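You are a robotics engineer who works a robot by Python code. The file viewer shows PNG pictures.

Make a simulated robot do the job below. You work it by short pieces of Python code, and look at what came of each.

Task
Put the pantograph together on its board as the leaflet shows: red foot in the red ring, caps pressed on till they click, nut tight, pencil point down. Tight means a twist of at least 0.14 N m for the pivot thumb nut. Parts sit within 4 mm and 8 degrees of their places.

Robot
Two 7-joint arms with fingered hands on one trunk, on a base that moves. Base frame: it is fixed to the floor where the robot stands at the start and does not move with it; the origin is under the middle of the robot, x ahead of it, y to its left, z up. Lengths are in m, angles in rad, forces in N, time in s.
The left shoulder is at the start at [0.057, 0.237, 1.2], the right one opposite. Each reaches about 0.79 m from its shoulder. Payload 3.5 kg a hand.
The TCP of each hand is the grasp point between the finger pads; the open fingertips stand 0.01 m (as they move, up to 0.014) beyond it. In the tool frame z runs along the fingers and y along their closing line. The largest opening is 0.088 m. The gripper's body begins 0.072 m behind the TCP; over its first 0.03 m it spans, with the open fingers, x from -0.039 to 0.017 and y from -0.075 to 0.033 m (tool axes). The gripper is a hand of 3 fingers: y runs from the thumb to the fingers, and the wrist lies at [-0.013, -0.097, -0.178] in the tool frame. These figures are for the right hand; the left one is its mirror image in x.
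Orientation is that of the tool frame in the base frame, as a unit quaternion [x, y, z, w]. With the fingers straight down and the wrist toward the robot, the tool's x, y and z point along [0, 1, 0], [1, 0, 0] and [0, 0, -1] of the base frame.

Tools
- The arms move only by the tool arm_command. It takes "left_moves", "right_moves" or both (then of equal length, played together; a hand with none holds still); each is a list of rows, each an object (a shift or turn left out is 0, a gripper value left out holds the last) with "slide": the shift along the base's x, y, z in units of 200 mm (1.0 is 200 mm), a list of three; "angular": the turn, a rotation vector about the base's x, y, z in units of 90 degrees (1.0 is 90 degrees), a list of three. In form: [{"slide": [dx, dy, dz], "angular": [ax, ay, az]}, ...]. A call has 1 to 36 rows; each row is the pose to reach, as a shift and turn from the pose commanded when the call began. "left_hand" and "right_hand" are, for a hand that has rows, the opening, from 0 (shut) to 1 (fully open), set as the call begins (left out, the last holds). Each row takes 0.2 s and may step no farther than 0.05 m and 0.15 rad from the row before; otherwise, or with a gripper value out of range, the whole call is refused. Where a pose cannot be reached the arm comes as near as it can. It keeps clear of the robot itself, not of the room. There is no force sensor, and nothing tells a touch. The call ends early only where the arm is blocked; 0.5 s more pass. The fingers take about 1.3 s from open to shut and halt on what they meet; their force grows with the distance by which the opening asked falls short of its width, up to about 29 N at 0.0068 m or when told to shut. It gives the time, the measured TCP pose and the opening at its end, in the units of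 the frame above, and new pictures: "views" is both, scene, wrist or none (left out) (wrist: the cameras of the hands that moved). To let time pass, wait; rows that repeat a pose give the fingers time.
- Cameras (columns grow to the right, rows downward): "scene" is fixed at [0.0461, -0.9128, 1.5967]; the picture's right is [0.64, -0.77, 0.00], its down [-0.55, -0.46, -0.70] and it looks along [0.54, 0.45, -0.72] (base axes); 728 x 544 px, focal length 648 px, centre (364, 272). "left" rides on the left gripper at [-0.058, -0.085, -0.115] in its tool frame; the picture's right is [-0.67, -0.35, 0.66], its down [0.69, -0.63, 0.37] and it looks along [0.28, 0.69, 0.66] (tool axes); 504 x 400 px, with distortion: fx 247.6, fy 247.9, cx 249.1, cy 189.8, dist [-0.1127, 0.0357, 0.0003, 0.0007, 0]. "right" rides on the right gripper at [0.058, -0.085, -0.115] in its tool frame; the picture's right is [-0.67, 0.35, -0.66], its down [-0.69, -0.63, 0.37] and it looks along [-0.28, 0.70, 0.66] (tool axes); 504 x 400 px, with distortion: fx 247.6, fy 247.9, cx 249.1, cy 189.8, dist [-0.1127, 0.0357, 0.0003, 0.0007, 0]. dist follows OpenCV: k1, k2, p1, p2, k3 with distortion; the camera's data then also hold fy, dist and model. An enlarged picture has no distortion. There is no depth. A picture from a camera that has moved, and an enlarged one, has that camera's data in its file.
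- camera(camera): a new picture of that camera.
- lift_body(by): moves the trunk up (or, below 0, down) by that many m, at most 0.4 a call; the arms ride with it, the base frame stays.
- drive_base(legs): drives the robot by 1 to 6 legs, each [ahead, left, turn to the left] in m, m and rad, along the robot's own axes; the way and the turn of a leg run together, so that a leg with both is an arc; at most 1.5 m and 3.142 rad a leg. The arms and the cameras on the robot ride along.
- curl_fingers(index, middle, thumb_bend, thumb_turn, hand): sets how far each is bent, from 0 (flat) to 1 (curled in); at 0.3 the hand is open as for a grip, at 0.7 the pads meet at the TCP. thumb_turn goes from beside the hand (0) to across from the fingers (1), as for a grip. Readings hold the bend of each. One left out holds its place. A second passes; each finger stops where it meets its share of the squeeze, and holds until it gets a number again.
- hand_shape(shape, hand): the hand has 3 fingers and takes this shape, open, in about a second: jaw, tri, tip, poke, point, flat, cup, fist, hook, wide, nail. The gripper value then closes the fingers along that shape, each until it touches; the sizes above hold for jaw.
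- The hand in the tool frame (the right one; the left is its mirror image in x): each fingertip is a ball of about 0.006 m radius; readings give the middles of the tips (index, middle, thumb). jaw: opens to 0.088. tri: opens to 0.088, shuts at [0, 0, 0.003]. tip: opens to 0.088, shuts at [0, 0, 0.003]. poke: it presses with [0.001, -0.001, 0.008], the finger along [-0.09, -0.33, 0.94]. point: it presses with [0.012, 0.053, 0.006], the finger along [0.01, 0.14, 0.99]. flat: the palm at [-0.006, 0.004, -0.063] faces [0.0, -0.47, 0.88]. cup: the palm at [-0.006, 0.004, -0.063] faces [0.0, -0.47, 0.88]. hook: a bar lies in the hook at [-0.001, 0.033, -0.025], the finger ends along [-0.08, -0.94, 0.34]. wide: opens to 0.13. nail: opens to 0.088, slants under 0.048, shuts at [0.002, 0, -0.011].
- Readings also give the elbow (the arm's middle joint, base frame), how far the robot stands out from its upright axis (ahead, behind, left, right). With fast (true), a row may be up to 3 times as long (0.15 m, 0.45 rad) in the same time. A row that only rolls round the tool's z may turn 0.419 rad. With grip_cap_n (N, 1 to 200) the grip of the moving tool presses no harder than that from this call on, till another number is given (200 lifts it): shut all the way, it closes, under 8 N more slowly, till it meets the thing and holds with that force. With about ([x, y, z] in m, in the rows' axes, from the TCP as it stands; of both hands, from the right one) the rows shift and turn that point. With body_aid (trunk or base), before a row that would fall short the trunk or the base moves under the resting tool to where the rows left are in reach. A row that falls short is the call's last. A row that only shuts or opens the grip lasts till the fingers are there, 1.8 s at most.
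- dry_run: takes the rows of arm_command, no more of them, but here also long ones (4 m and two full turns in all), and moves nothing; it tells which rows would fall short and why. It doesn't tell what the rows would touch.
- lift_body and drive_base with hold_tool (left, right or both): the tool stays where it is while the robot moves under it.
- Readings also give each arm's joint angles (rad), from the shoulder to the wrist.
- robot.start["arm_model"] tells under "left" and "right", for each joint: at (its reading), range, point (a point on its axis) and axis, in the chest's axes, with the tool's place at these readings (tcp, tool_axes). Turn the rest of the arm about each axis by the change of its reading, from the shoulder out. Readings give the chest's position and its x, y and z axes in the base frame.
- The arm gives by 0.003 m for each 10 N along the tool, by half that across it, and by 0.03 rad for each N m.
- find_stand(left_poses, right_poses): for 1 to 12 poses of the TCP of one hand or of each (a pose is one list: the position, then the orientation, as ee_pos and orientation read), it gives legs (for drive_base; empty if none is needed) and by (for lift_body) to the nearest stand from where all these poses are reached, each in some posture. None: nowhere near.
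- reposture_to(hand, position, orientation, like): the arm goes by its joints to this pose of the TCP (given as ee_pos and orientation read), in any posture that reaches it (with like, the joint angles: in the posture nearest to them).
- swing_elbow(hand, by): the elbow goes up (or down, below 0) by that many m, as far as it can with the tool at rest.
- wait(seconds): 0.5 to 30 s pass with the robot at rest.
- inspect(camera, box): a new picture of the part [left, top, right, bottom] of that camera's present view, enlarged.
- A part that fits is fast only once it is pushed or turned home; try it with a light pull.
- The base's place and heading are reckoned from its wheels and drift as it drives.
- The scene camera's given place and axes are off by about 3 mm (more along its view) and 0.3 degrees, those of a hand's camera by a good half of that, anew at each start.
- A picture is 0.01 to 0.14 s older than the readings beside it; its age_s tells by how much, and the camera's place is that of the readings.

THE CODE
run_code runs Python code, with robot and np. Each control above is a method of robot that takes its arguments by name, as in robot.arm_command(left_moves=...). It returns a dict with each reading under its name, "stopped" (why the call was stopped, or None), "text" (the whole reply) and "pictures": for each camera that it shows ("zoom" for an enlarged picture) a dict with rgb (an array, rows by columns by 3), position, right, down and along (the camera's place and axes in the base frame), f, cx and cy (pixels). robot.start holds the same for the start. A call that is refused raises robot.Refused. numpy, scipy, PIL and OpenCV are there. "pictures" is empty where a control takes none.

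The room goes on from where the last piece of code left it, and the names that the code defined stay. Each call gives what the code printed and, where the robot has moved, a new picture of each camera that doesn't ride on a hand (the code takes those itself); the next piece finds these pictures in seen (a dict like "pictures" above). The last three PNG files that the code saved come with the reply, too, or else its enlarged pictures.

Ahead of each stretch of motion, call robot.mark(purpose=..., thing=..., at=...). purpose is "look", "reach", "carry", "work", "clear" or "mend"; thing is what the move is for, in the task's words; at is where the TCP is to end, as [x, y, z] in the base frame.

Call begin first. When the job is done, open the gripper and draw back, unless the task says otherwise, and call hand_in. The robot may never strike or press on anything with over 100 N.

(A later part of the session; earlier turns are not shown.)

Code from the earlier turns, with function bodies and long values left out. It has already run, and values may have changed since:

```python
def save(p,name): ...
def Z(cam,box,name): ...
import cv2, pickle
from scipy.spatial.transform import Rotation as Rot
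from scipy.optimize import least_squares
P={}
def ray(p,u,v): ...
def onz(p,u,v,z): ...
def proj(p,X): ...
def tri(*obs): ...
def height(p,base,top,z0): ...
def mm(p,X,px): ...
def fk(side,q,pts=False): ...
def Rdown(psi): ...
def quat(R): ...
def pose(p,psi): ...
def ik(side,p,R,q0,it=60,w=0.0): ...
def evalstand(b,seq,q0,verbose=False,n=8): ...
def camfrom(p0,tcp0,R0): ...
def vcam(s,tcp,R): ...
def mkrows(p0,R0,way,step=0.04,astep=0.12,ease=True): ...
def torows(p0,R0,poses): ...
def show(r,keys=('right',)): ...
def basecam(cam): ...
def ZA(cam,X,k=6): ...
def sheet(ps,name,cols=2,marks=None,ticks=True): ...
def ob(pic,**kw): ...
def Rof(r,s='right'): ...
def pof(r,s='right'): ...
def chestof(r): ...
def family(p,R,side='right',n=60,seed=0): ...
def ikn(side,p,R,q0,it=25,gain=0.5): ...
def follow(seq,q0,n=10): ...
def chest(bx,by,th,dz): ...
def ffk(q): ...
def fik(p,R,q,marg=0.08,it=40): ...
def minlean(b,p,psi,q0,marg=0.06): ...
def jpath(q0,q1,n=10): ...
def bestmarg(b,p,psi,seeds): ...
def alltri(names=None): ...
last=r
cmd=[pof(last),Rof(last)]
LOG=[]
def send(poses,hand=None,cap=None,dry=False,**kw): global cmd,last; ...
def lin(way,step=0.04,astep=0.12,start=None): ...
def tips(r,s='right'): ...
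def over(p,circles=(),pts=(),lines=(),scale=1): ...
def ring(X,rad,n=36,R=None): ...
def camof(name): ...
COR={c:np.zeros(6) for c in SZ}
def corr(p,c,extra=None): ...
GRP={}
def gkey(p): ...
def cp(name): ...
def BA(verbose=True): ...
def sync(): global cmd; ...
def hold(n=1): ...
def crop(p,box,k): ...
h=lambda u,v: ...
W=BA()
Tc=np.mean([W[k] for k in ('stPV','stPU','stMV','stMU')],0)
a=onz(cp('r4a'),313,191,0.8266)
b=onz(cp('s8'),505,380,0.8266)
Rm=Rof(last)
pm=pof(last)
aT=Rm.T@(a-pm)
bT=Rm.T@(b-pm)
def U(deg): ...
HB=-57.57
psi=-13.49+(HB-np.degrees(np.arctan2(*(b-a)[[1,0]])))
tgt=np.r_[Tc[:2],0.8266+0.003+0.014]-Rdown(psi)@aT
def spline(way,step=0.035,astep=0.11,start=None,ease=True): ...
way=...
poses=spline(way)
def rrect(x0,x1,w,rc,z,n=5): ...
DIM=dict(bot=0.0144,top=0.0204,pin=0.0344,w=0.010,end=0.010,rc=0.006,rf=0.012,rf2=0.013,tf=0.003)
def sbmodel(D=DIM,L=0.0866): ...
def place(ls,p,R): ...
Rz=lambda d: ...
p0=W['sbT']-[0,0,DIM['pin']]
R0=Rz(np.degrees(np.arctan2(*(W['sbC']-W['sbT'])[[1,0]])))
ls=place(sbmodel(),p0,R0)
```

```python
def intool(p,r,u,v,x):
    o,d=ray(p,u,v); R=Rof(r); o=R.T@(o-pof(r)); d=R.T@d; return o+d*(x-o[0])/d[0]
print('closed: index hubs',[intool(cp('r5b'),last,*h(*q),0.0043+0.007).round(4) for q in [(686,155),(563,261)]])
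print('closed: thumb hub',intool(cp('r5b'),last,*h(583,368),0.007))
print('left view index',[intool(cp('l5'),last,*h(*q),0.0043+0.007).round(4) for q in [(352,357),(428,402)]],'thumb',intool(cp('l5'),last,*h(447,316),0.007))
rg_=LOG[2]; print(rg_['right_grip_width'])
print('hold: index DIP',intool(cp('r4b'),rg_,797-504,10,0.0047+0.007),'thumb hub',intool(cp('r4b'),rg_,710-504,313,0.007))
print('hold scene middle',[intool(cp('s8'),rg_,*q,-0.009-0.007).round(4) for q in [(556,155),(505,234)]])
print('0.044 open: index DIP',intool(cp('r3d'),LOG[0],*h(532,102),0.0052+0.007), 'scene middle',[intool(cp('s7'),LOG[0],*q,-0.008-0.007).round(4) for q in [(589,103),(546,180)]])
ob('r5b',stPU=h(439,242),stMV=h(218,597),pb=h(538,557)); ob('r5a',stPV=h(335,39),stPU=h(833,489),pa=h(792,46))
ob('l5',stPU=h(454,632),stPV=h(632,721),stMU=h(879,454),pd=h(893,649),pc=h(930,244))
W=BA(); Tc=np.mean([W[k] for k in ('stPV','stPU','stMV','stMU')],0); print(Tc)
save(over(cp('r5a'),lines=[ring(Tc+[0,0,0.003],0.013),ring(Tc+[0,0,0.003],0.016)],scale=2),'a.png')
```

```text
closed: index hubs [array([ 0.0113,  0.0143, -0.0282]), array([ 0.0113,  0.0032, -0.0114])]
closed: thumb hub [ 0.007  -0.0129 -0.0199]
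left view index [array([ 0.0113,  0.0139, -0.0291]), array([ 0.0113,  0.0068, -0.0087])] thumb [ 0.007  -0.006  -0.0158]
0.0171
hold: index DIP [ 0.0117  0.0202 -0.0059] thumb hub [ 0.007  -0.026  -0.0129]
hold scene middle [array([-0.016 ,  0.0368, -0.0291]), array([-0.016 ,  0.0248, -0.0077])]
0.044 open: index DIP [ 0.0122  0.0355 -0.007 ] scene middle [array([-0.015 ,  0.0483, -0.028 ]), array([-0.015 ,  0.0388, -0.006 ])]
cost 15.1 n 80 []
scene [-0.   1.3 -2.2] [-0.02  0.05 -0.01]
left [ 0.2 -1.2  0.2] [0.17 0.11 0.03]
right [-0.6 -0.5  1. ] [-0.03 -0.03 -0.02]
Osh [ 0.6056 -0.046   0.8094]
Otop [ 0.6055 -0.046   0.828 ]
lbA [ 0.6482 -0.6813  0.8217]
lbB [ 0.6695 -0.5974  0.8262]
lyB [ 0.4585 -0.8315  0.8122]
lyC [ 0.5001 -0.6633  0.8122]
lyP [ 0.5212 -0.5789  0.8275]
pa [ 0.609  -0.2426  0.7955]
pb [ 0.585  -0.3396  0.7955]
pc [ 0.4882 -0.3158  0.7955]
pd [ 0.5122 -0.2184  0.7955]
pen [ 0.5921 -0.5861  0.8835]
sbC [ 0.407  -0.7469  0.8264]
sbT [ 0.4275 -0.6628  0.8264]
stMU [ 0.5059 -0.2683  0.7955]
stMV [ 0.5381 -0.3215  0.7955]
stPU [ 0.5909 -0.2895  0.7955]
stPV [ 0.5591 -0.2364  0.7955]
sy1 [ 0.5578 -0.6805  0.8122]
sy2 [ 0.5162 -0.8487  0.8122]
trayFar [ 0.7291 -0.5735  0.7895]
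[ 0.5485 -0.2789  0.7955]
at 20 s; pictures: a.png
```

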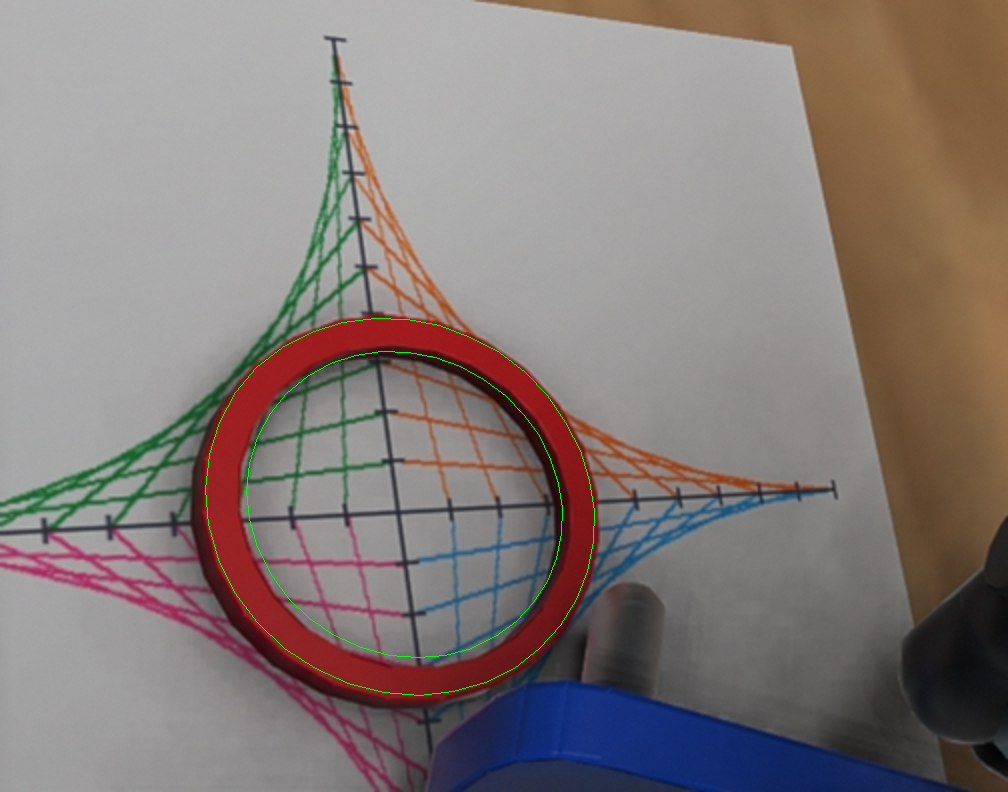

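```python
DIM.update(bot=0.0135,top=0.0195,pin=0.0335,w=0.011,end=0.012,rc=0.006,rf=0.013,rf2=0.013,tf=0.003)
ZB=0.7955
def fitpose(obs,p0,R0,prior=None):
    def f(x):
        R=cv2.Rodrigues(x[3:])[0]@R0; p=p0+x[:3]
        res=[proj(cp(a),p+R@np.array(m))-np.array(uv) for a,m,uv in obs]
        if prior: res.append(prior(p,R))
        return np.concatenate(res)
    s=least_squares(f,np.zeros(6),x_scale=1e-3); print('res',s.fun.round(1))
    return p0+s.x[:3],cv2.Rodrigues(s.x[3:])[0]@R0
L2=0.0866
R0=Rz(-57)@Rot.from_euler('x',-98,degrees=True).as_matrix()
obs=[('r5b',(0,0,0),h(280,561)),('r5b',(L2,0,0),h(779,652)),('l5',(0,0,DIM['pin']),h(571,502)),('l5',(L2,0,DIM['pin']),h(254,542)),('l5',(0,0,DIM['top']),h(597,441)),('l5',(L2,0,DIM['top']),h(271,487))]
pF,RF=fitpose(obs,np.array([0.54,-0.31,0.808]),R0)
print(pF,RF,'heading',np.degrees(np.arctan2(RF[1,0],RF[0,0])),'pin elev',np.degrees(np.arcsin(RF[2,2])))
ls=place(sbmodel(DIM),pF,RF)
save(over(cp('r5b'),lines=ls,scale=2),'a.png');save(over(cp('l5'),lines=ls,scale=2),'b.png');save(over(cp('s9'),lines=ls,scale=1),'c.png')
```

```text
res [ 0.1  0.3  0.2 -0.4 -0.7  0.8 -1.6  0.4  0.4 -0.6  2.3 -0.5]
[ 0.5408 -0.3199  0.8084] [[ 0.8136 -0.0513  0.5791]
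 [-0.5814 -0.0758  0.8101]
 [ 0.0024 -0.9958 -0.0915]] heading -35.54726196486181 pin elev -5.250434006203906
at 20 s; pictures: a.png, b.png, c.png
```

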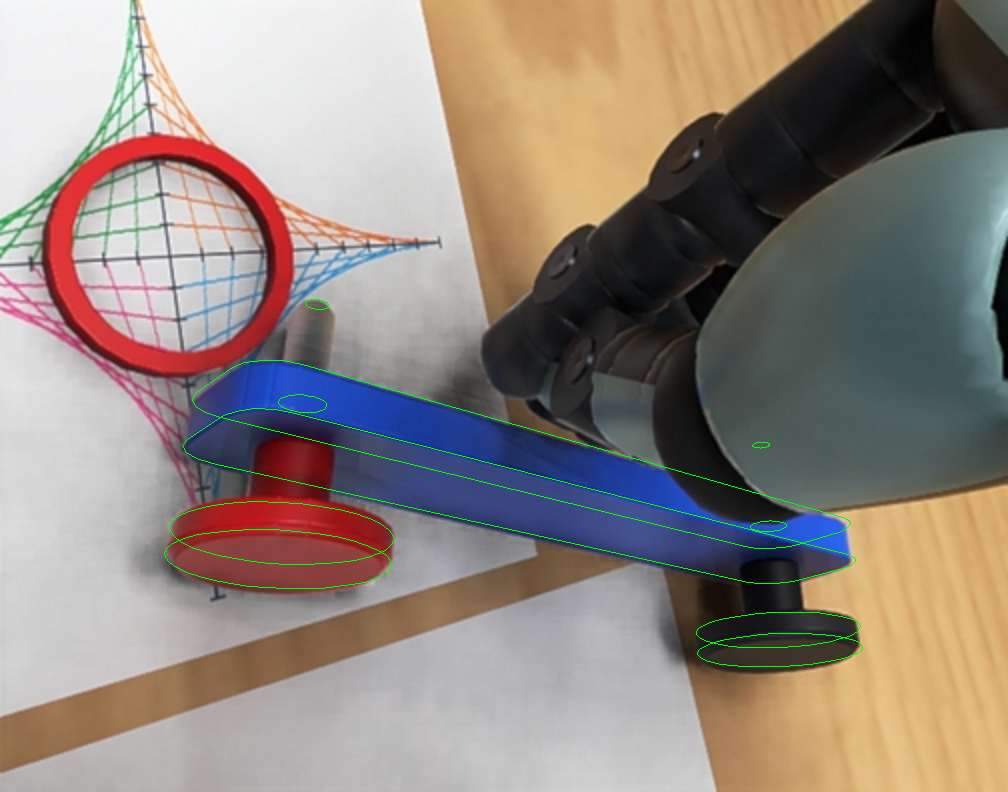

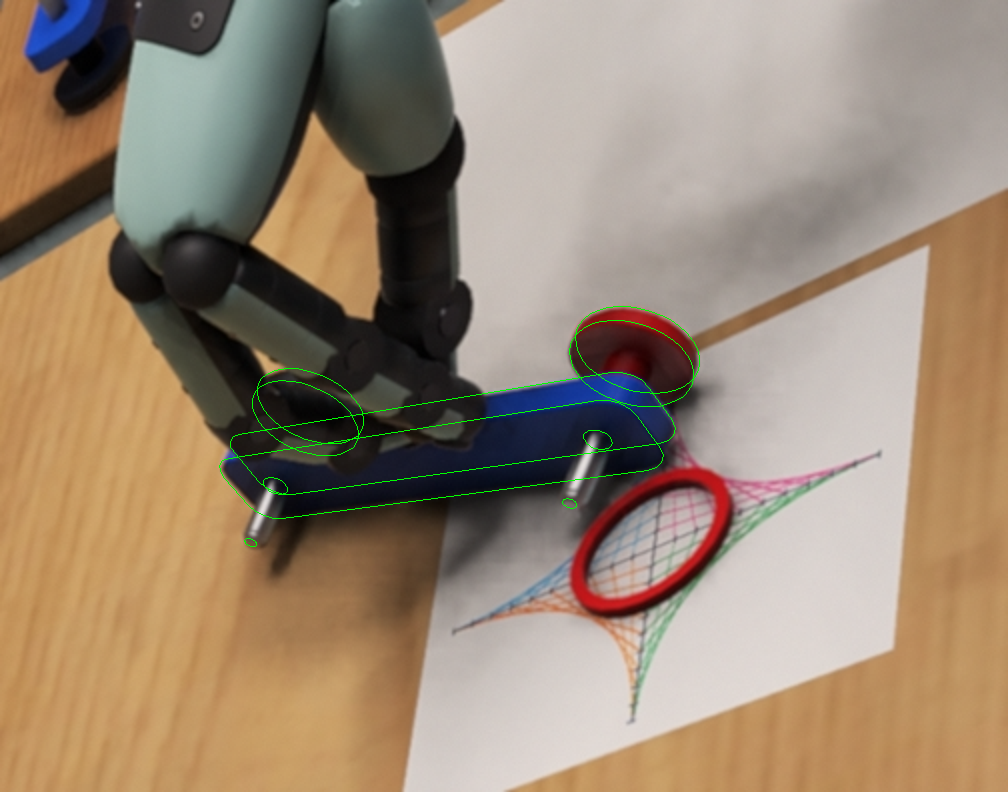

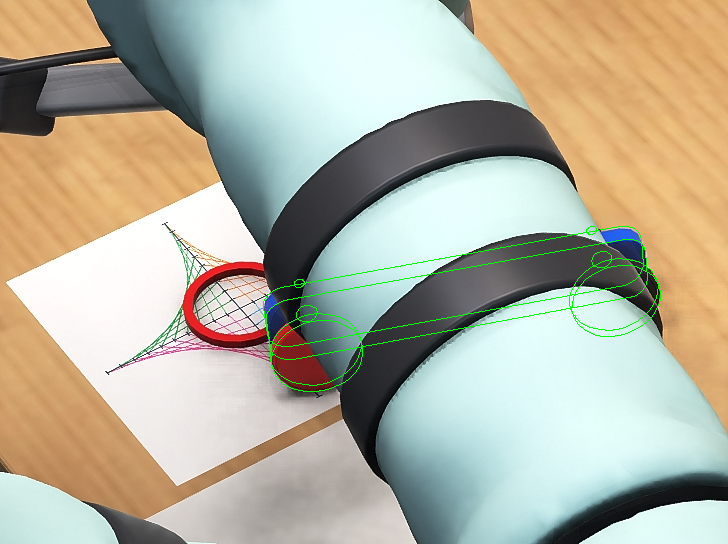

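```python
e1=U(-35.5);e2=U(54.5);up=np.array([0,0,1.])
def rot(ax,deg): return Rot.from_rotvec(np.array(ax)*np.radians(deg)).as_matrix()
pin=pF+RF@np.array([L2,0,DIM['top']+0.0085]); piv=pF+RF@np.array([L2,0.013,0.001]); print(pin,piv)
# rot(e1,+a) takes e2 -> up
def pinch(t0): 
    R=rot(e1,-t0)@Rdown(-35.5); return pin-R@np.array([0,0,0.003]),R
for t0,tot in [(35,88),(45,90),(25,85)]:
    p,R=pinch(t0); print(t0,R[:,2])
    way=[(cmd[0]+[0,0,0.03],cmd[1]),(p-R[:,2]*0.04,R),(p,R)]
    way+=[(piv+rot(e1,a)@(p-piv),rot(e1,a)@R) for a in np.linspace(0,tot,8)[1:]]
    send(lin(way,step=0.1,astep=0.25),dry=True)
```

```text
[ 0.6275 -0.3475  0.806 ] [ 0.6112 -0.3704  0.7956]
35 [-0.3331 -0.467  -0.8192]
15 every row is in reach
right fingertips at the last pose, as now bent (base frame): [[0.607, -0.375, 0.828], [0.605, -0.384, 0.815], [0.605, -0.381, 0.823]]
45 [-0.4106 -0.5757 -0.7071]
15 every row is in reach
right fingertips at the last pose, as now bent (base frame): [[0.606, -0.375, 0.827], [0.604, -0.386, 0.816], [0.604, -0.382, 0.824]]
25 [-0.2454 -0.3441 -0.9063]
14 every row is in reach
right fingertips at the last pose, as now bent (base frame): [[0.607, -0.374, 0.829], [0.607, -0.382, 0.815], [0.606, -0.38, 0.823]]
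at 20 s; pictures: scene
```

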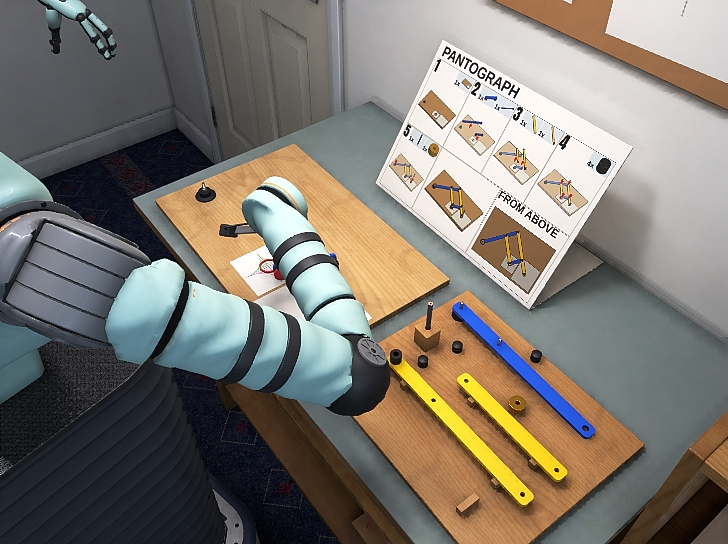

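```python
p,R=pinch(40)
robot.mark(purpose='mend',thing='short blue bar, fallen on its side',at=p.tolist())
r=send(spline([(cmd[0]+[0.003,0.004,0.022],cmd[1],0.015),(p-R[:,2]*0.055,R)]))
r=robot.hand_shape(shape='tip',hand='right'); last=r; print(r['right_fingertips'],r['right_bend'],r['right_grip_width'])
P['l6']=ZA('left',pof(last)+[0,0,-0.01],3.5); save(over(cp('l6'),[(t,0.006) for t in tips(last)],scale=2),'a.png')
P['r6']=robot.camera(camera='right')['pictures']['right']; save(over(cp('r6'),[(t,0.006) for t in tips(last)],lines=ls,scale=2),'b.png')
```

```text
t 24.1 stopped None
right [ 0.6504 -0.3154  0.8494] psi -35.56 zaxis [-0.3725 -0.5214 -0.7677] w 0.0 q [ 1.36  0.19 -1.34  1.02  1.88 -2.77  2.61] elbow [0.4757, -0.411, 1.0662]
  err mm [ 1.3  1.8 -1.1] deg [ 0.11 -0.1  -0.06]
[[0.001, 0.0442, 0.0044], [-0.0077, -0.0029, -0.0388], [-0.0008, -0.046, 0.0024]] [0.33, 0.92, 0.33, 0.99] 0.0793
at 26 s; pictures: scene, a.png, b.png
```

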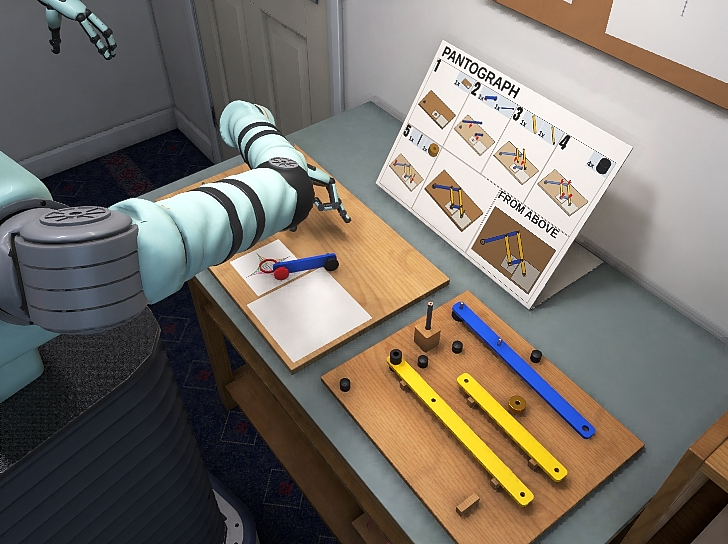

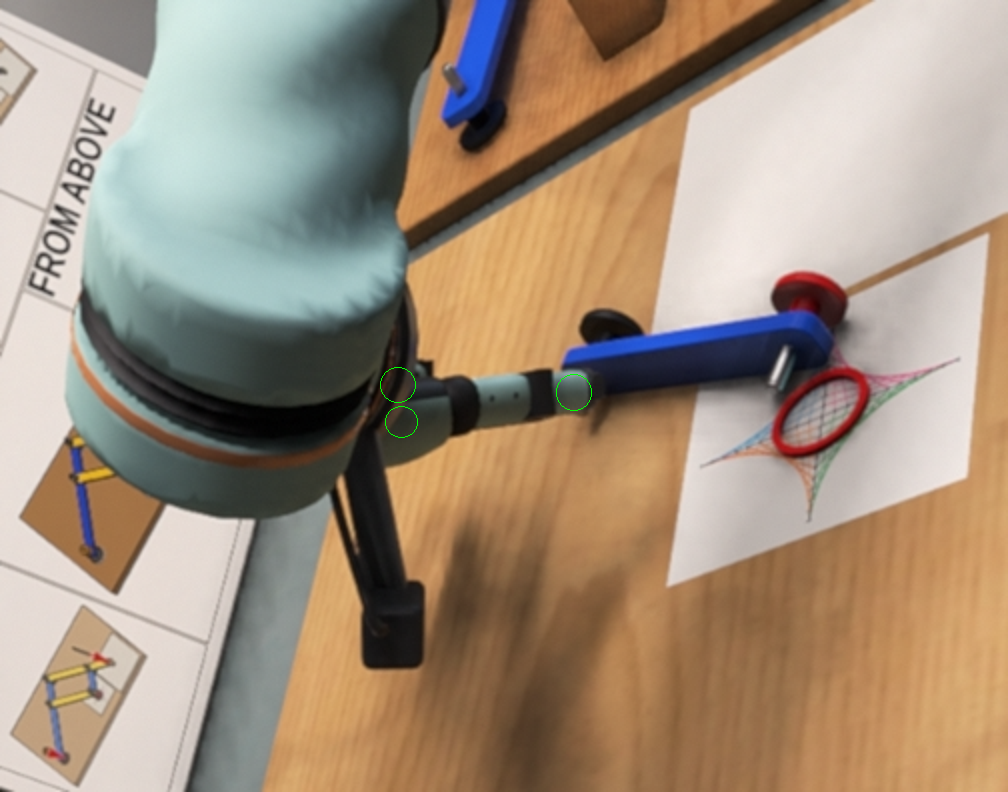

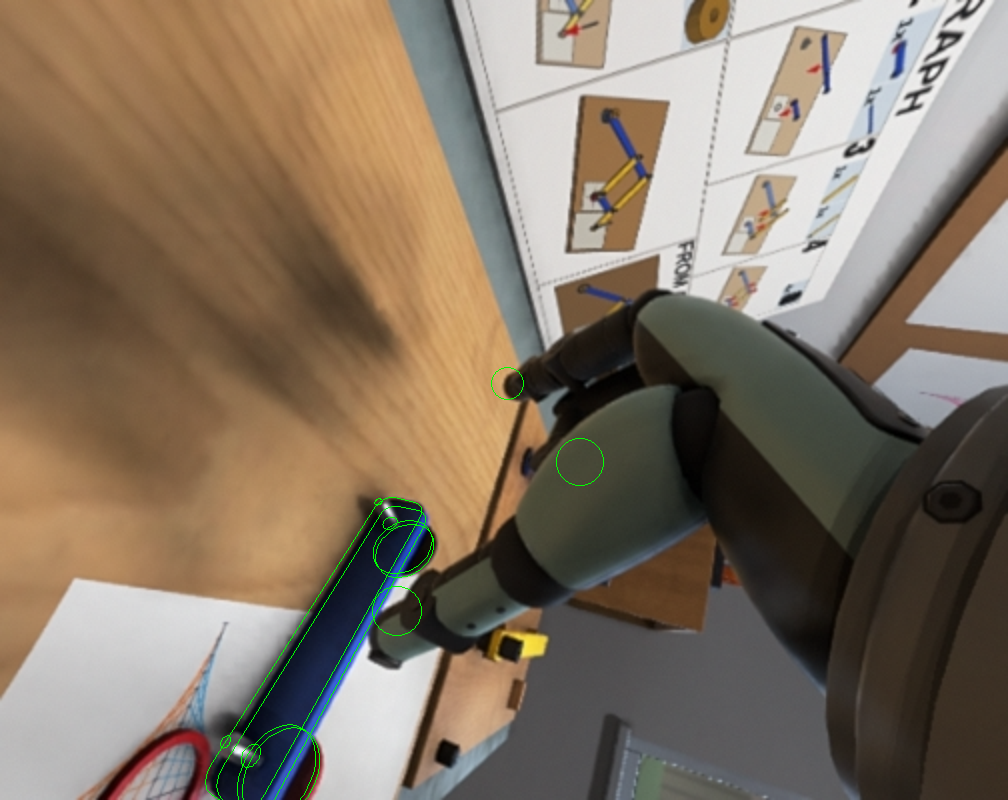

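```python
sync(); p,R=pinch(40)
r=send(lin([(p-R[:,2]*0.016,R)],step=0.01),hand=0.24,cap=5)
print(r['right_fingertips'],r['right_bend'])
P['r7']=ZA('right',pin,4);P['s10']=ZA('scene',pin,6);P['l7']=ZA('left',pin,6)
cs=[(t,0.006) for t in tips(last)[[0,2]]]
save(over(cp('r7'),cs,lines=ls,scale=2),'a.png');save(over(cp('s10'),cs,lines=ls),'b.png');save(over(cp('l7'),cs,lines=ls,scale=2),'c.png')
```

```text
t 29.3 stopped None
right [ 0.6335 -0.3376  0.8189] psi -35.56 zaxis [-0.3725 -0.5214 -0.7677] w 0.0247 q [ 1.35  0.26 -1.48  1.12  1.85 -2.6   2.59] elbow [0.4772, -0.4347, 1.0628]
  err mm [-1.1 -0.  -1.7] deg [ 0.11 -0.1  -0.06]
[[0.0005, 0.0177, 0.0029], [-0.0061, -0.0045, -0.039], [0.0001, -0.0195, 0.0034]] [0.58, 0.93, 0.59, 1.0]
at 29 s; pictures: scene, a.png, b.png, c.png
```

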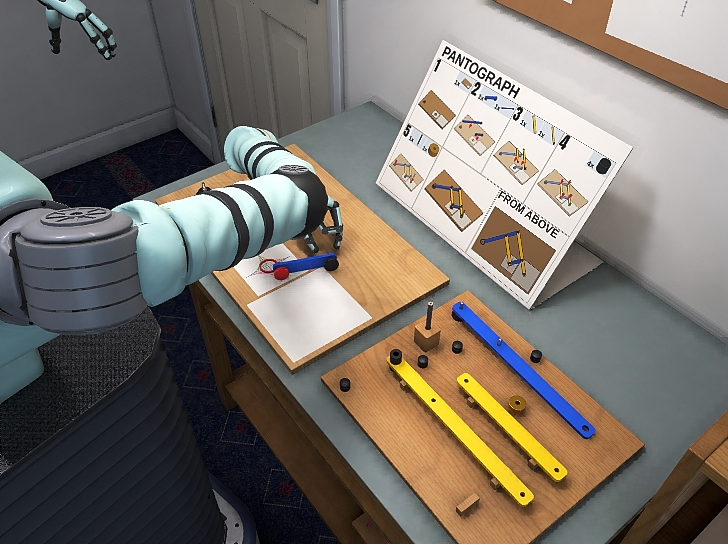

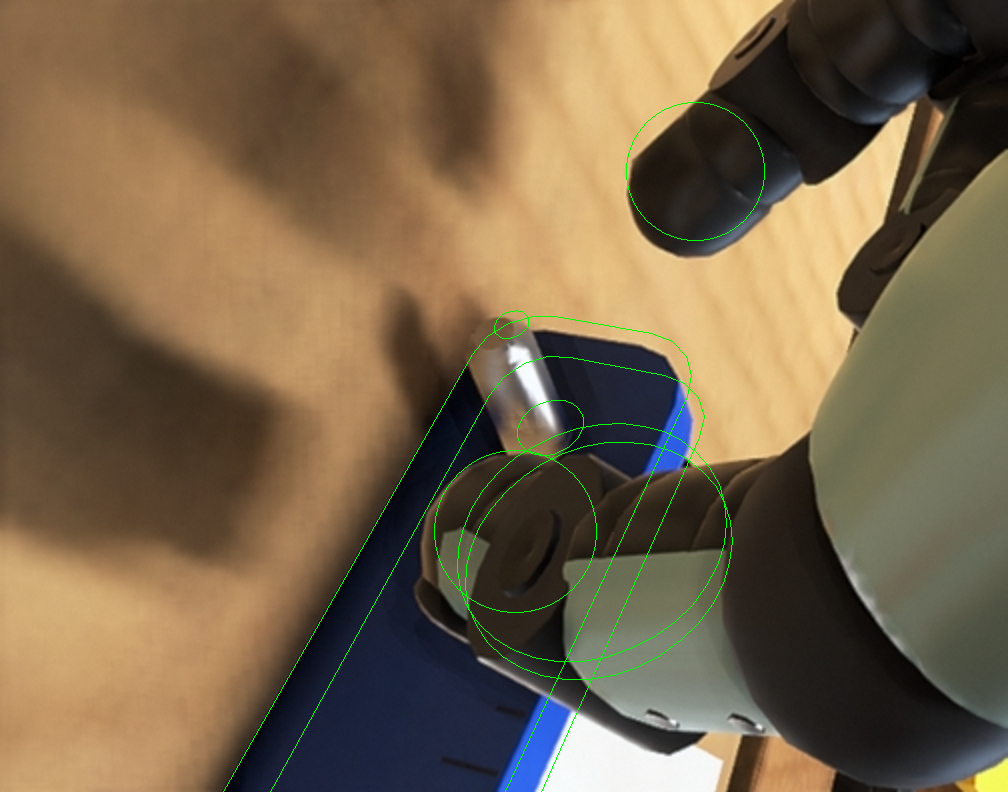

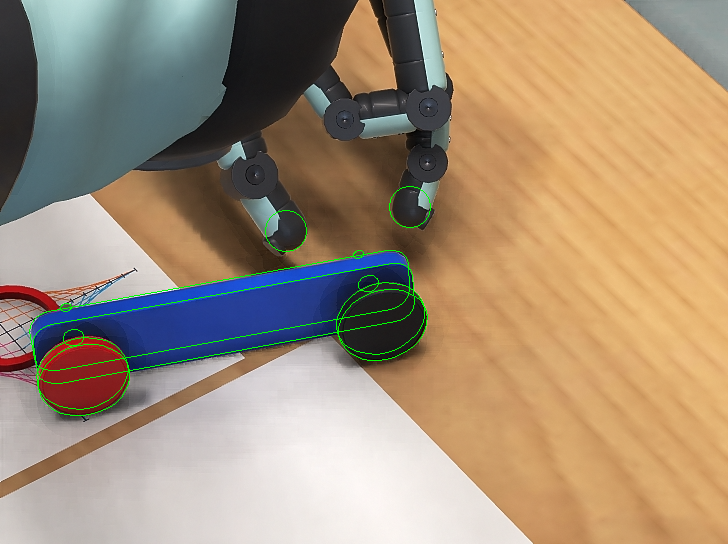

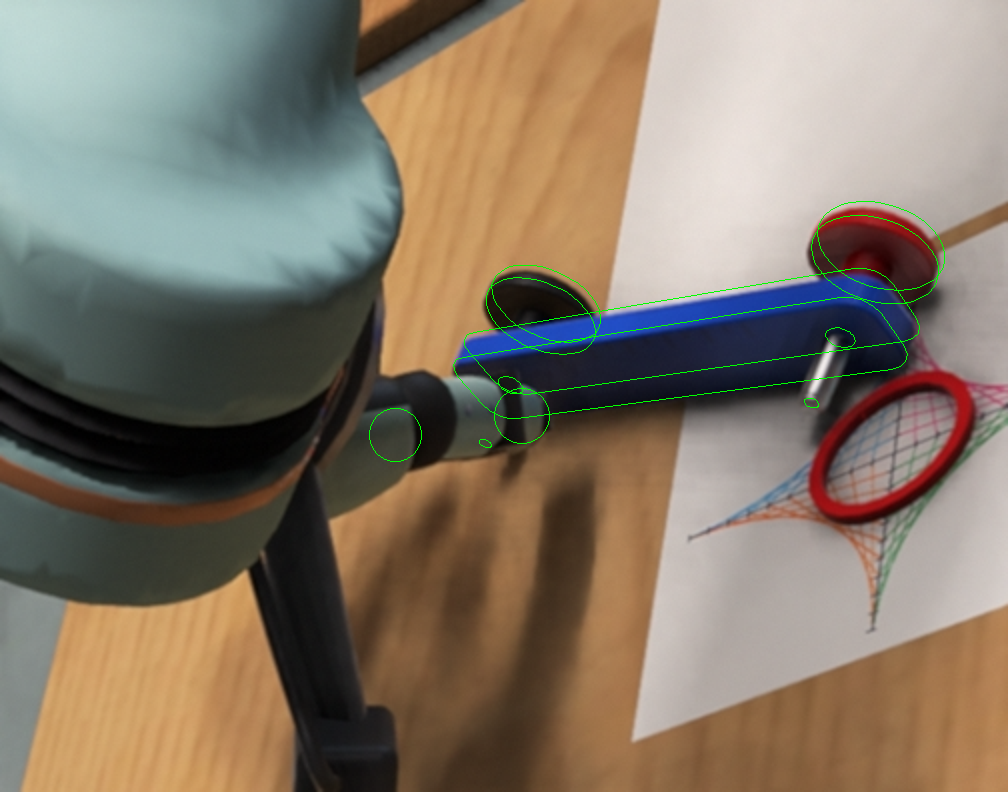

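```python
sync(); p,R=pinch(40)
r=send(lin([(p,R)],step=0.006))
r=send(hold(1),hand=0.0,cap=5)
print(r['right_fingertips'],r['right_bend'])
P['r8']=ZA('right',pin,4);P['s11']=ZA('scene',pin,6)
cs=[(t,0.006) for t in tips(last)[[0,2]]]
save(over(cp('r8'),cs,lines=ls,scale=2),'a.png');save(over(cp('s11'),cs,lines=ls),'b.png')
```

```text
t 30.4 stopped None
right [ 0.6295 -0.3464  0.8088] psi -35.51 zaxis [-0.3744 -0.5246 -0.7646] w 0.023 q [ 1.38  0.28 -1.57  1.13  1.84 -2.49  2.54] elbow [0.4824, -0.4361, 1.0709]
  err mm [ 0.9 -0.4  0.5] deg [-0.1   0.08 -0.01]
t 32.1 stopped None
right [ 0.6297 -0.3465  0.8098] psi -35.51 zaxis [-0.3744 -0.5246 -0.7646] w 0.0 q [ 1.38  0.28 -1.57  1.13  1.85 -2.49  2.55] elbow [0.4815, -0.4374, 1.0748]
  err mm [ 1.1 -0.5  1.5] deg [-0.1   0.08 -0.01]
[[0.002, -0.0003, 0.0019], [-0.0065, -0.0034, -0.0438], [0.0007, -0.0061, 0.0023]] [0.71, 0.96, 0.69, 1.0]
at 32 s; pictures: scene, a.png, b.png
```

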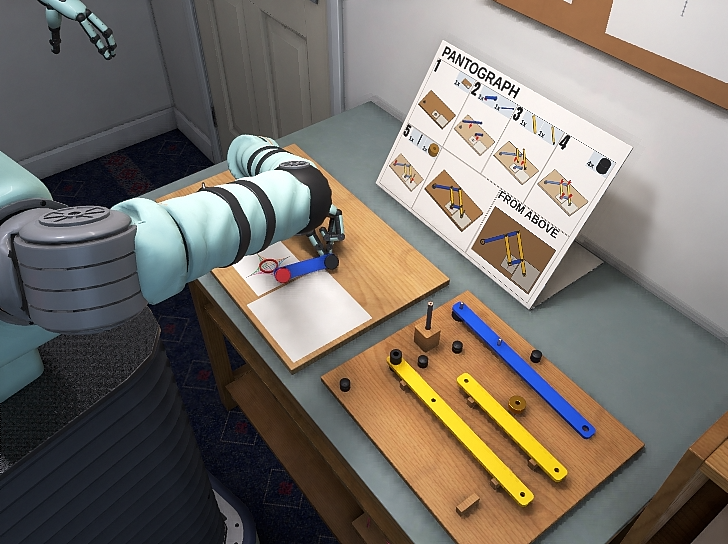

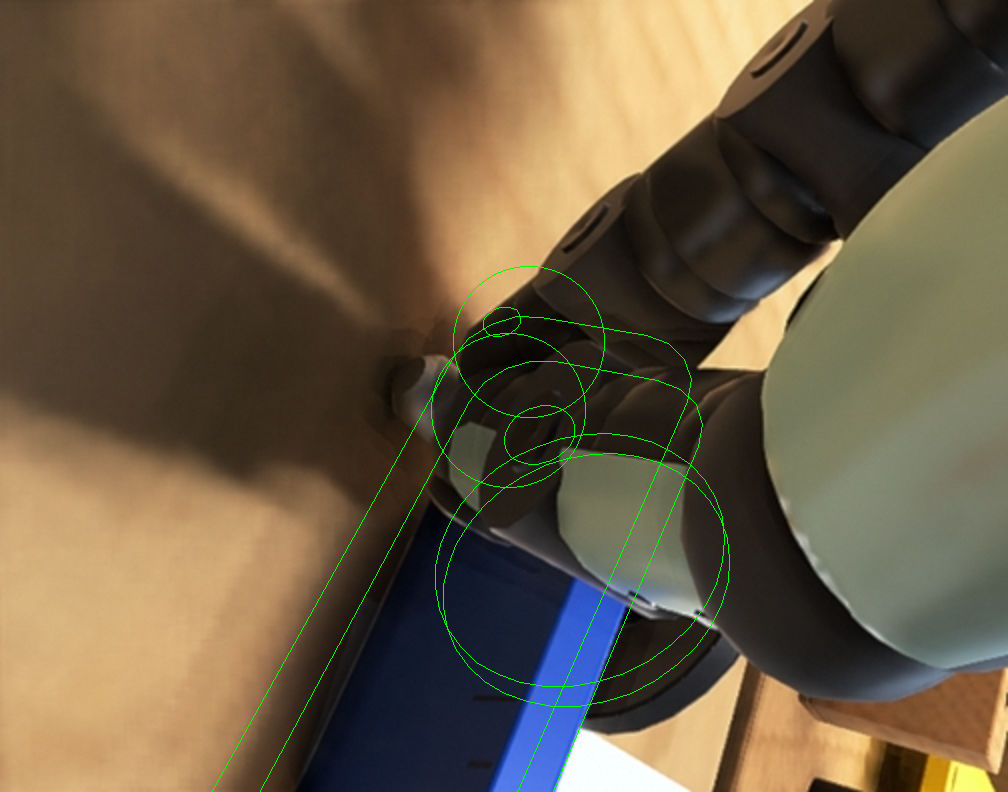

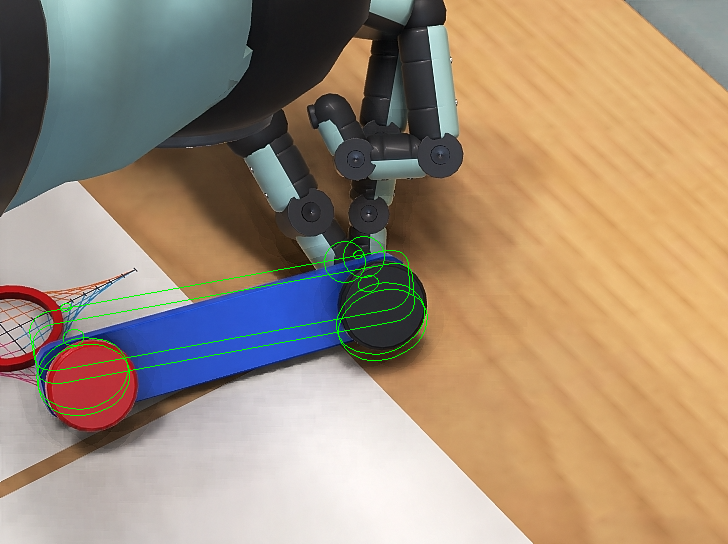

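```python
P['l8']=ZA('left',pin-e1*0.04,6); P['r8b']=ZA('right',pin-e1*0.06,3); P['s12']=ZA('scene',pin-e1*0.04,6)
save(over(P['l8'],scale=2),'a.png');save(over(P['r8b'],scale=2),'b.png');save(over(P['s12'],scale=2),'c.png')
```

```text
at 32 s; pictures: a.png, b.png, c.png
```

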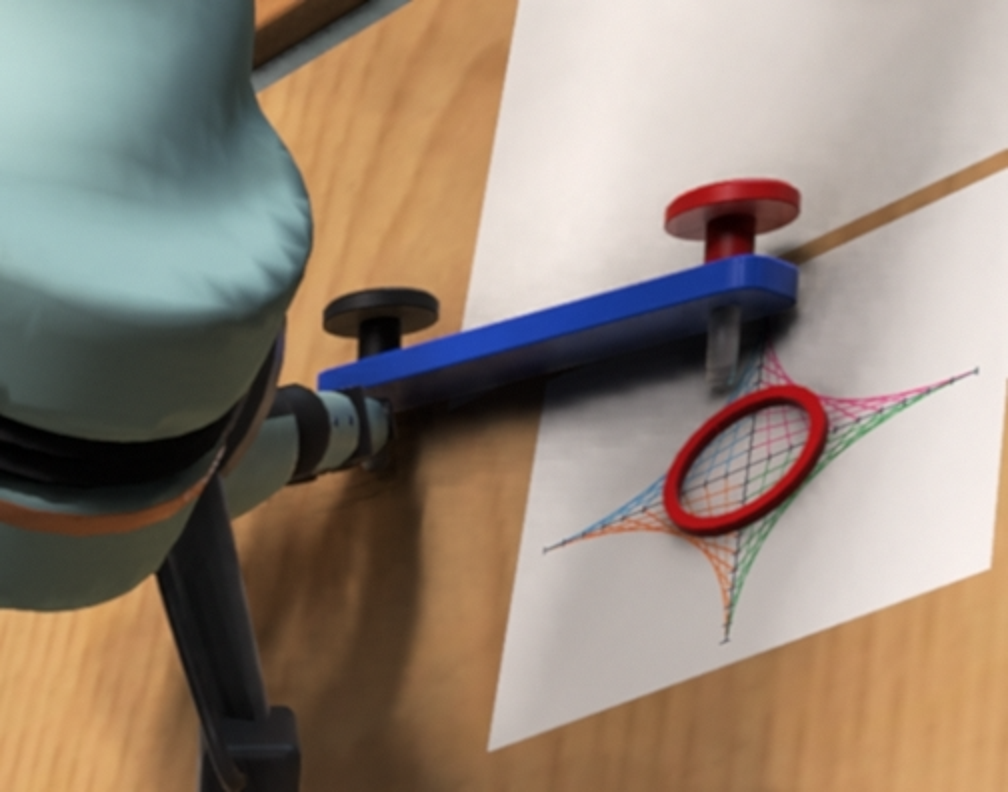

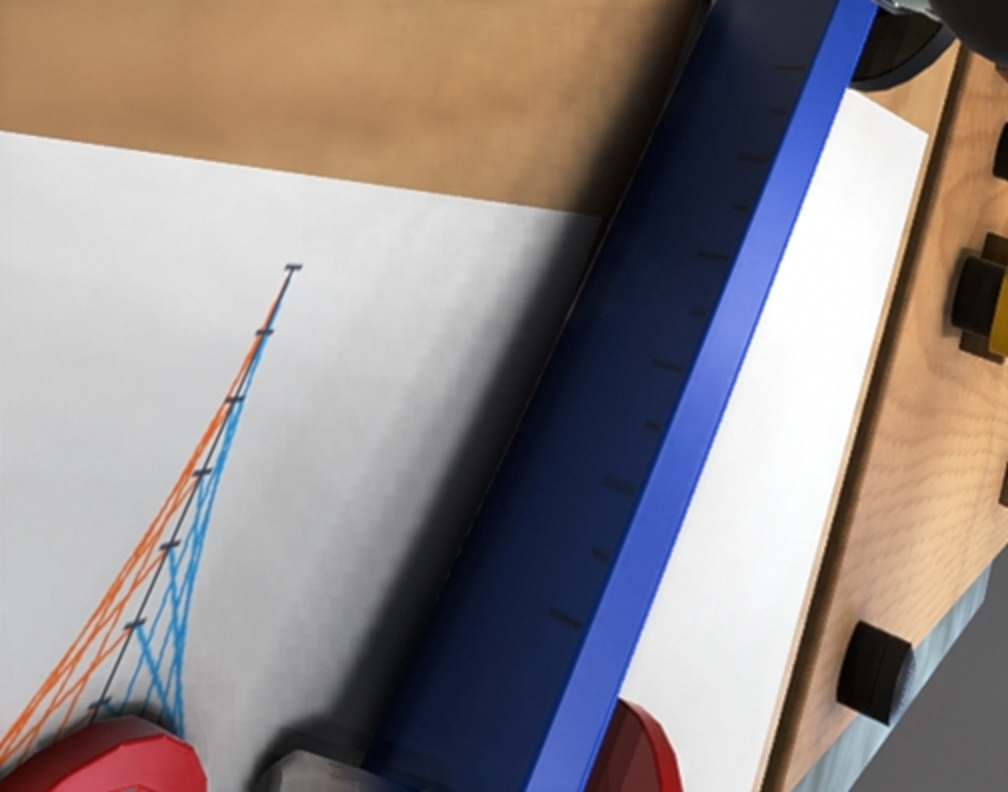

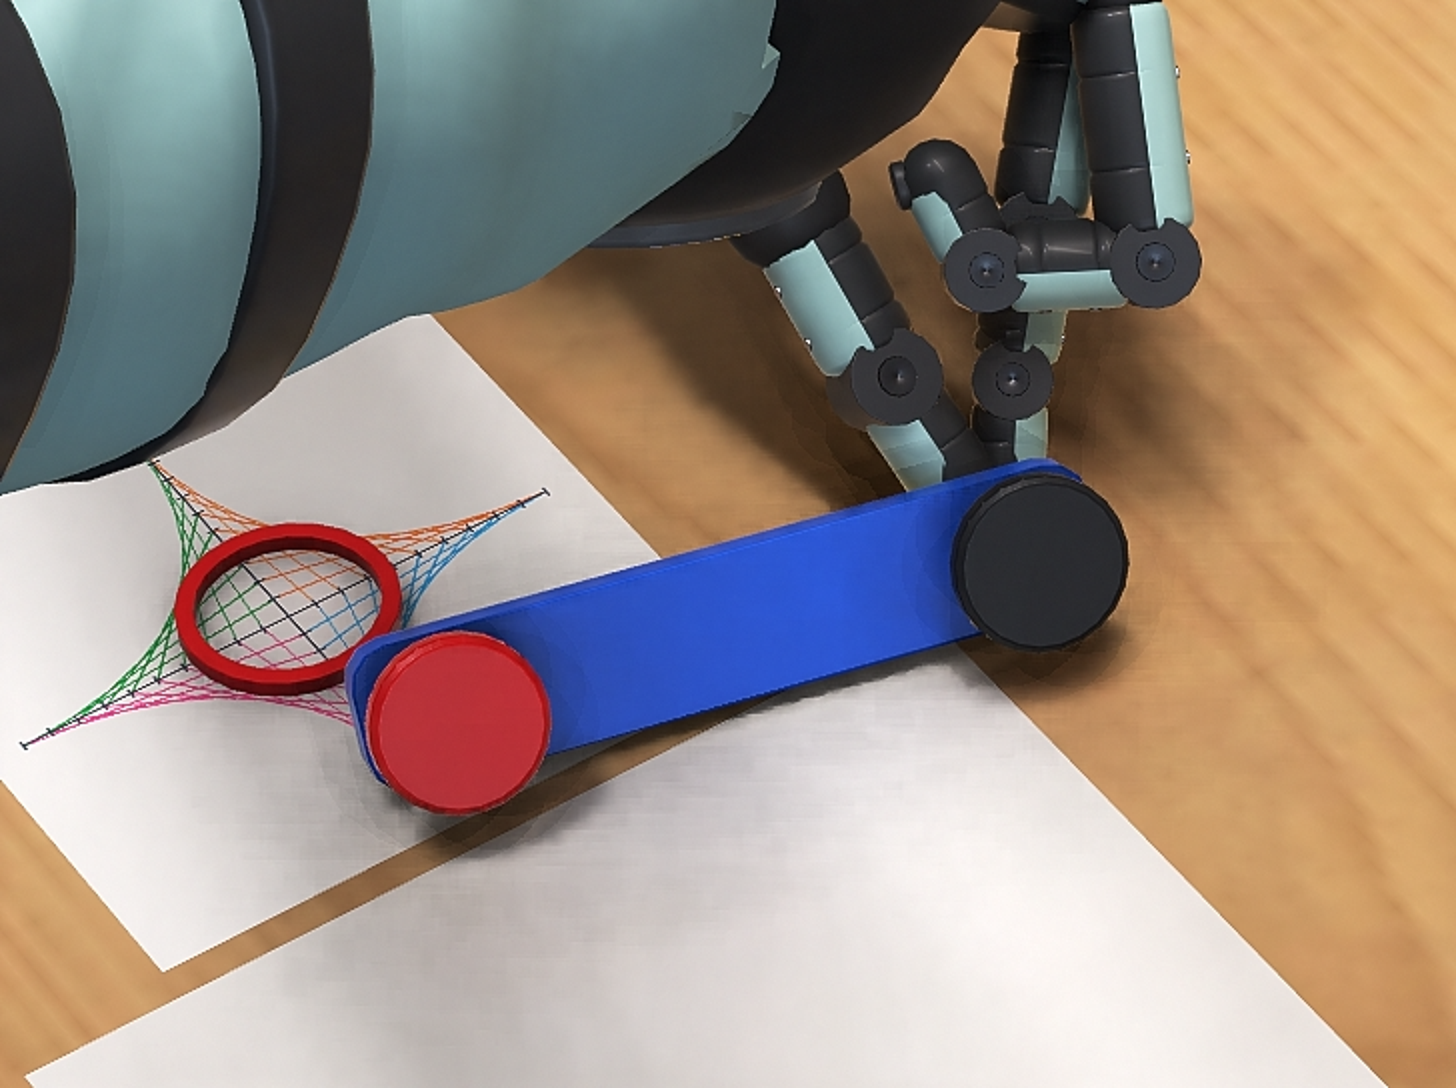

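```python
sync()
Rk=rot(e1,15)@Rdown(-33)
above=np.array([0.613,-0.362,0.845])
robot.mark(purpose='mend',thing='short blue bar, fallen on its side',at=above.tolist())
poses=spline([(cmd[0]+e2*0.014+up*0.012,cmd[1],0.01),(cmd[0]+e2*0.018+up*0.036,rot(e1,20)@cmd[1],0.02),(above,Rk,0.02)])
send(poses,dry=True)
r=send(poses)
print(r['right_fingertips'],r['right_bend'])
mid=np.array([0.59,-0.335,0.812])
P['l9']=ZA('left',mid,6); P['r9']=ZA('right',mid,2); P['s13']=ZA('scene',mid,6)
cs=[(t,0.006) for t in tips(last)[[0,2]]]
save(over(cp('l9'),cs,scale=2),'a.png');save(over(cp('r9'),cs,scale=2),'b.png');save(over(cp('s13'),cs,scale=1),'c.png')
```

```text
11 every row is in reach
right fingertips at the last pose, as now bent (base frame): [[0.614, -0.361, 0.844], [0.6, -0.376, 0.885], [0.608, -0.359, 0.843]]
t 35.1 stopped None
right [ 0.6122 -0.3632  0.8454] psi -32.70 zaxis [ 0.1466  0.2113 -0.9664] w 0.0 q [ 1.15  0.92 -1.38  2.06  1.01 -1.76  2.74] elbow [0.4298, -0.6295, 1.086]
  err mm [-0.8 -1.2  0.4] deg [-0.02  0.14  0.38]
[[0.0019, 0.0005, 0.0028], [-0.0068, -0.0027, -0.0396], [-0.0007, -0.0055, 0.0032]] [0.7, 0.93, 0.7, 1.0]
at 36 s; pictures: scene, a.png, b.png, c.png
```

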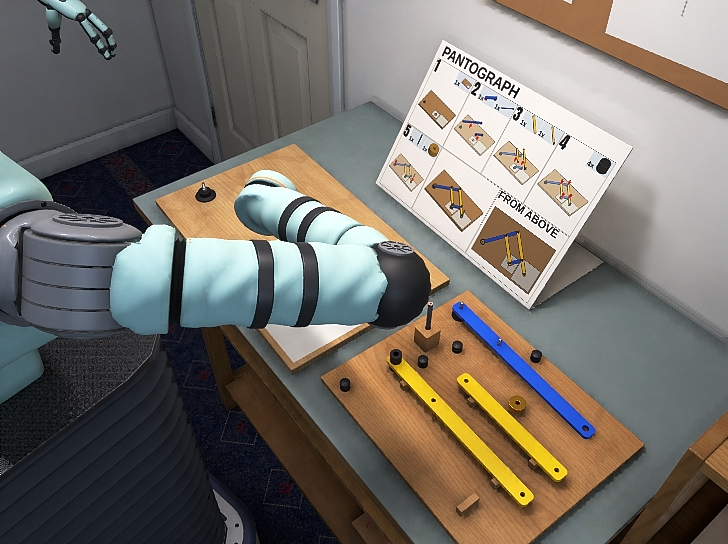

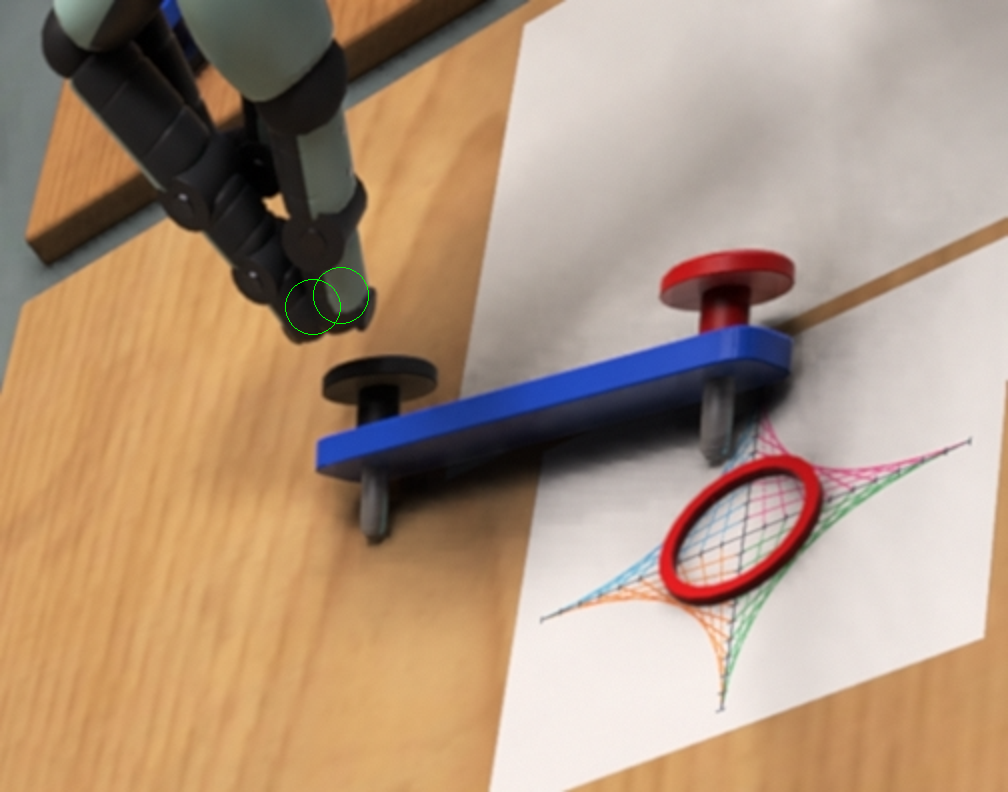

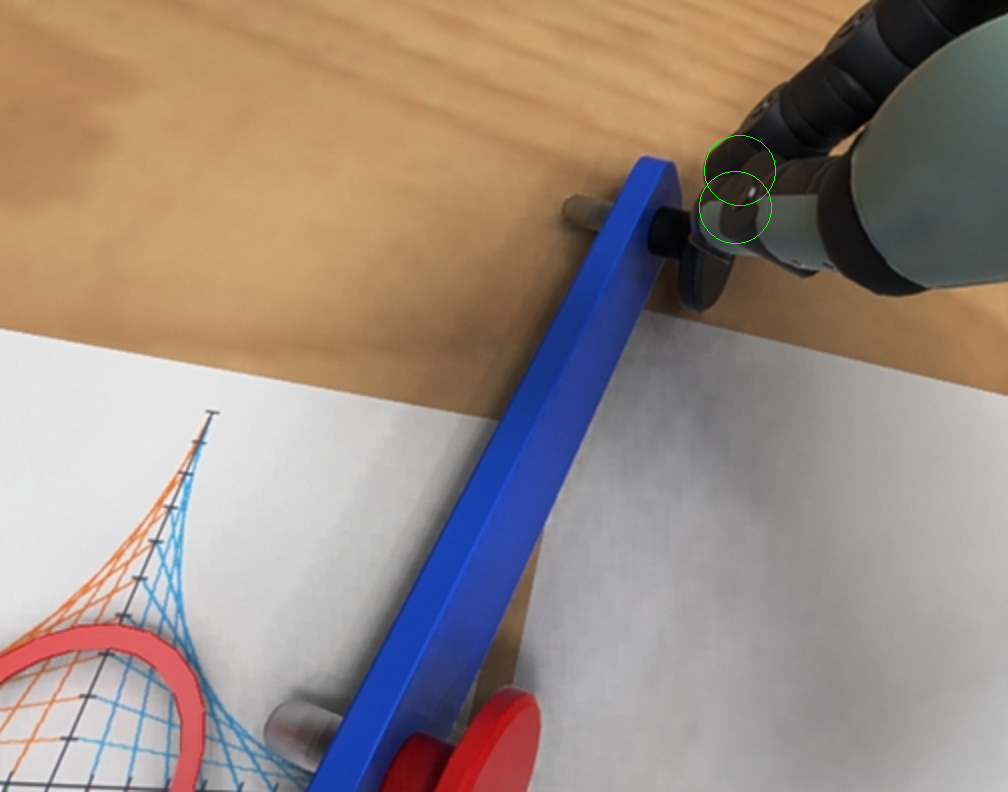

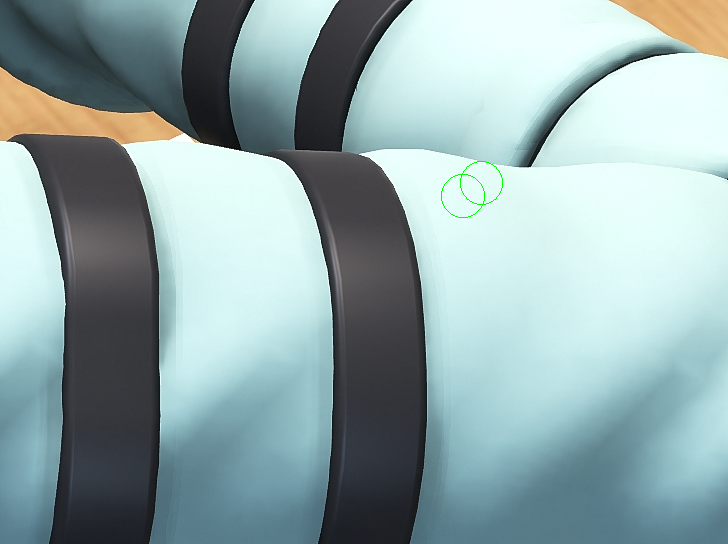

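```python
def resect(name,pts,tw=0.0005):
    p=P[name]
    def f(x):
        q=corr(p,COR[camof(name)],x)
        return np.r_[np.concatenate([proj(q,W[k])-np.array(uv) for k,uv in pts.items()]),x[:3]/tw,x[3:]/0.004]
    s=least_squares(f,np.zeros(6),x_scale=1e-3); GRP[gkey(p)]=s.x; print('resect',s.fun[:-6].round(1),(s.x[:3]*1000).round(1),np.degrees(s.x[3:]).round(2))
resect('l9',dict(stPU=h(541,620),stPV=h(721,710),stMU=h(970,441),pd=h(984,638)))
resect('r9',dict(stPU=h(212,412)))
obs=[('s12',(0,0,0),h(460,724)),('s12',(L2,0,0),h(1044,565)),('l9',(0,0,DIM['pin']),h(714,459)),('l9',(L2,0,DIM['pin']),h(374,539)),('l9',(0,0,0.003),h(728,286)),('l9',(L2,0,0.003),h(380,385))]
pG,RG_=fitpose(obs,pF,RF)
print(pG,RG_,'heading',np.degrees(np.arctan2(RG_[1,0],RG_[0,0])),'pin elev',np.degrees(np.arcsin(RG_[2,2])))
ls=place(sbmodel(DIM),pG,RG_); print('lowest',[l[:,2].min().round(4) for l in ls])
save(over(cp('l9'),cs,lines=ls,scale=2),'a.png');save(over(cp('r9'),cs,lines=ls,scale=2),'b.png')
```

```text
resect [ 0.8 -0.1 -0.2 -0.1 -0.2  0.3 -0.3 -0.2] [ 0.  -0.1  0. ] [0.07 0.06 0.03]
resect [ 0.3 -0.3] [ 0.2 -0.3  0.3] [0.19 0.19 0.04]
res [-0.4  0.1 -0.1  0.5  0.9 -1.4 -0.1 -1.8 -1.   1.6 -1.   1.4]
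[ 0.5363 -0.3282  0.8153] [[ 0.8735 -0.2629  0.4097]
 [-0.4868 -0.4782  0.731 ]
 [ 0.0038 -0.838  -0.5457]] heading -29.12800856703717 pin elev -33.069430997422195
lowest [np.float64(0.7987), np.float64(0.7954), np.float64(0.8044), np.float64(0.8028), np.float64(0.8022), np.float64(0.7958), np.float64(0.8047), np.float64(0.8031), np.float64(0.8025), np.float64(0.7961)]
at 36 s; pictures: a.png, b.png
```

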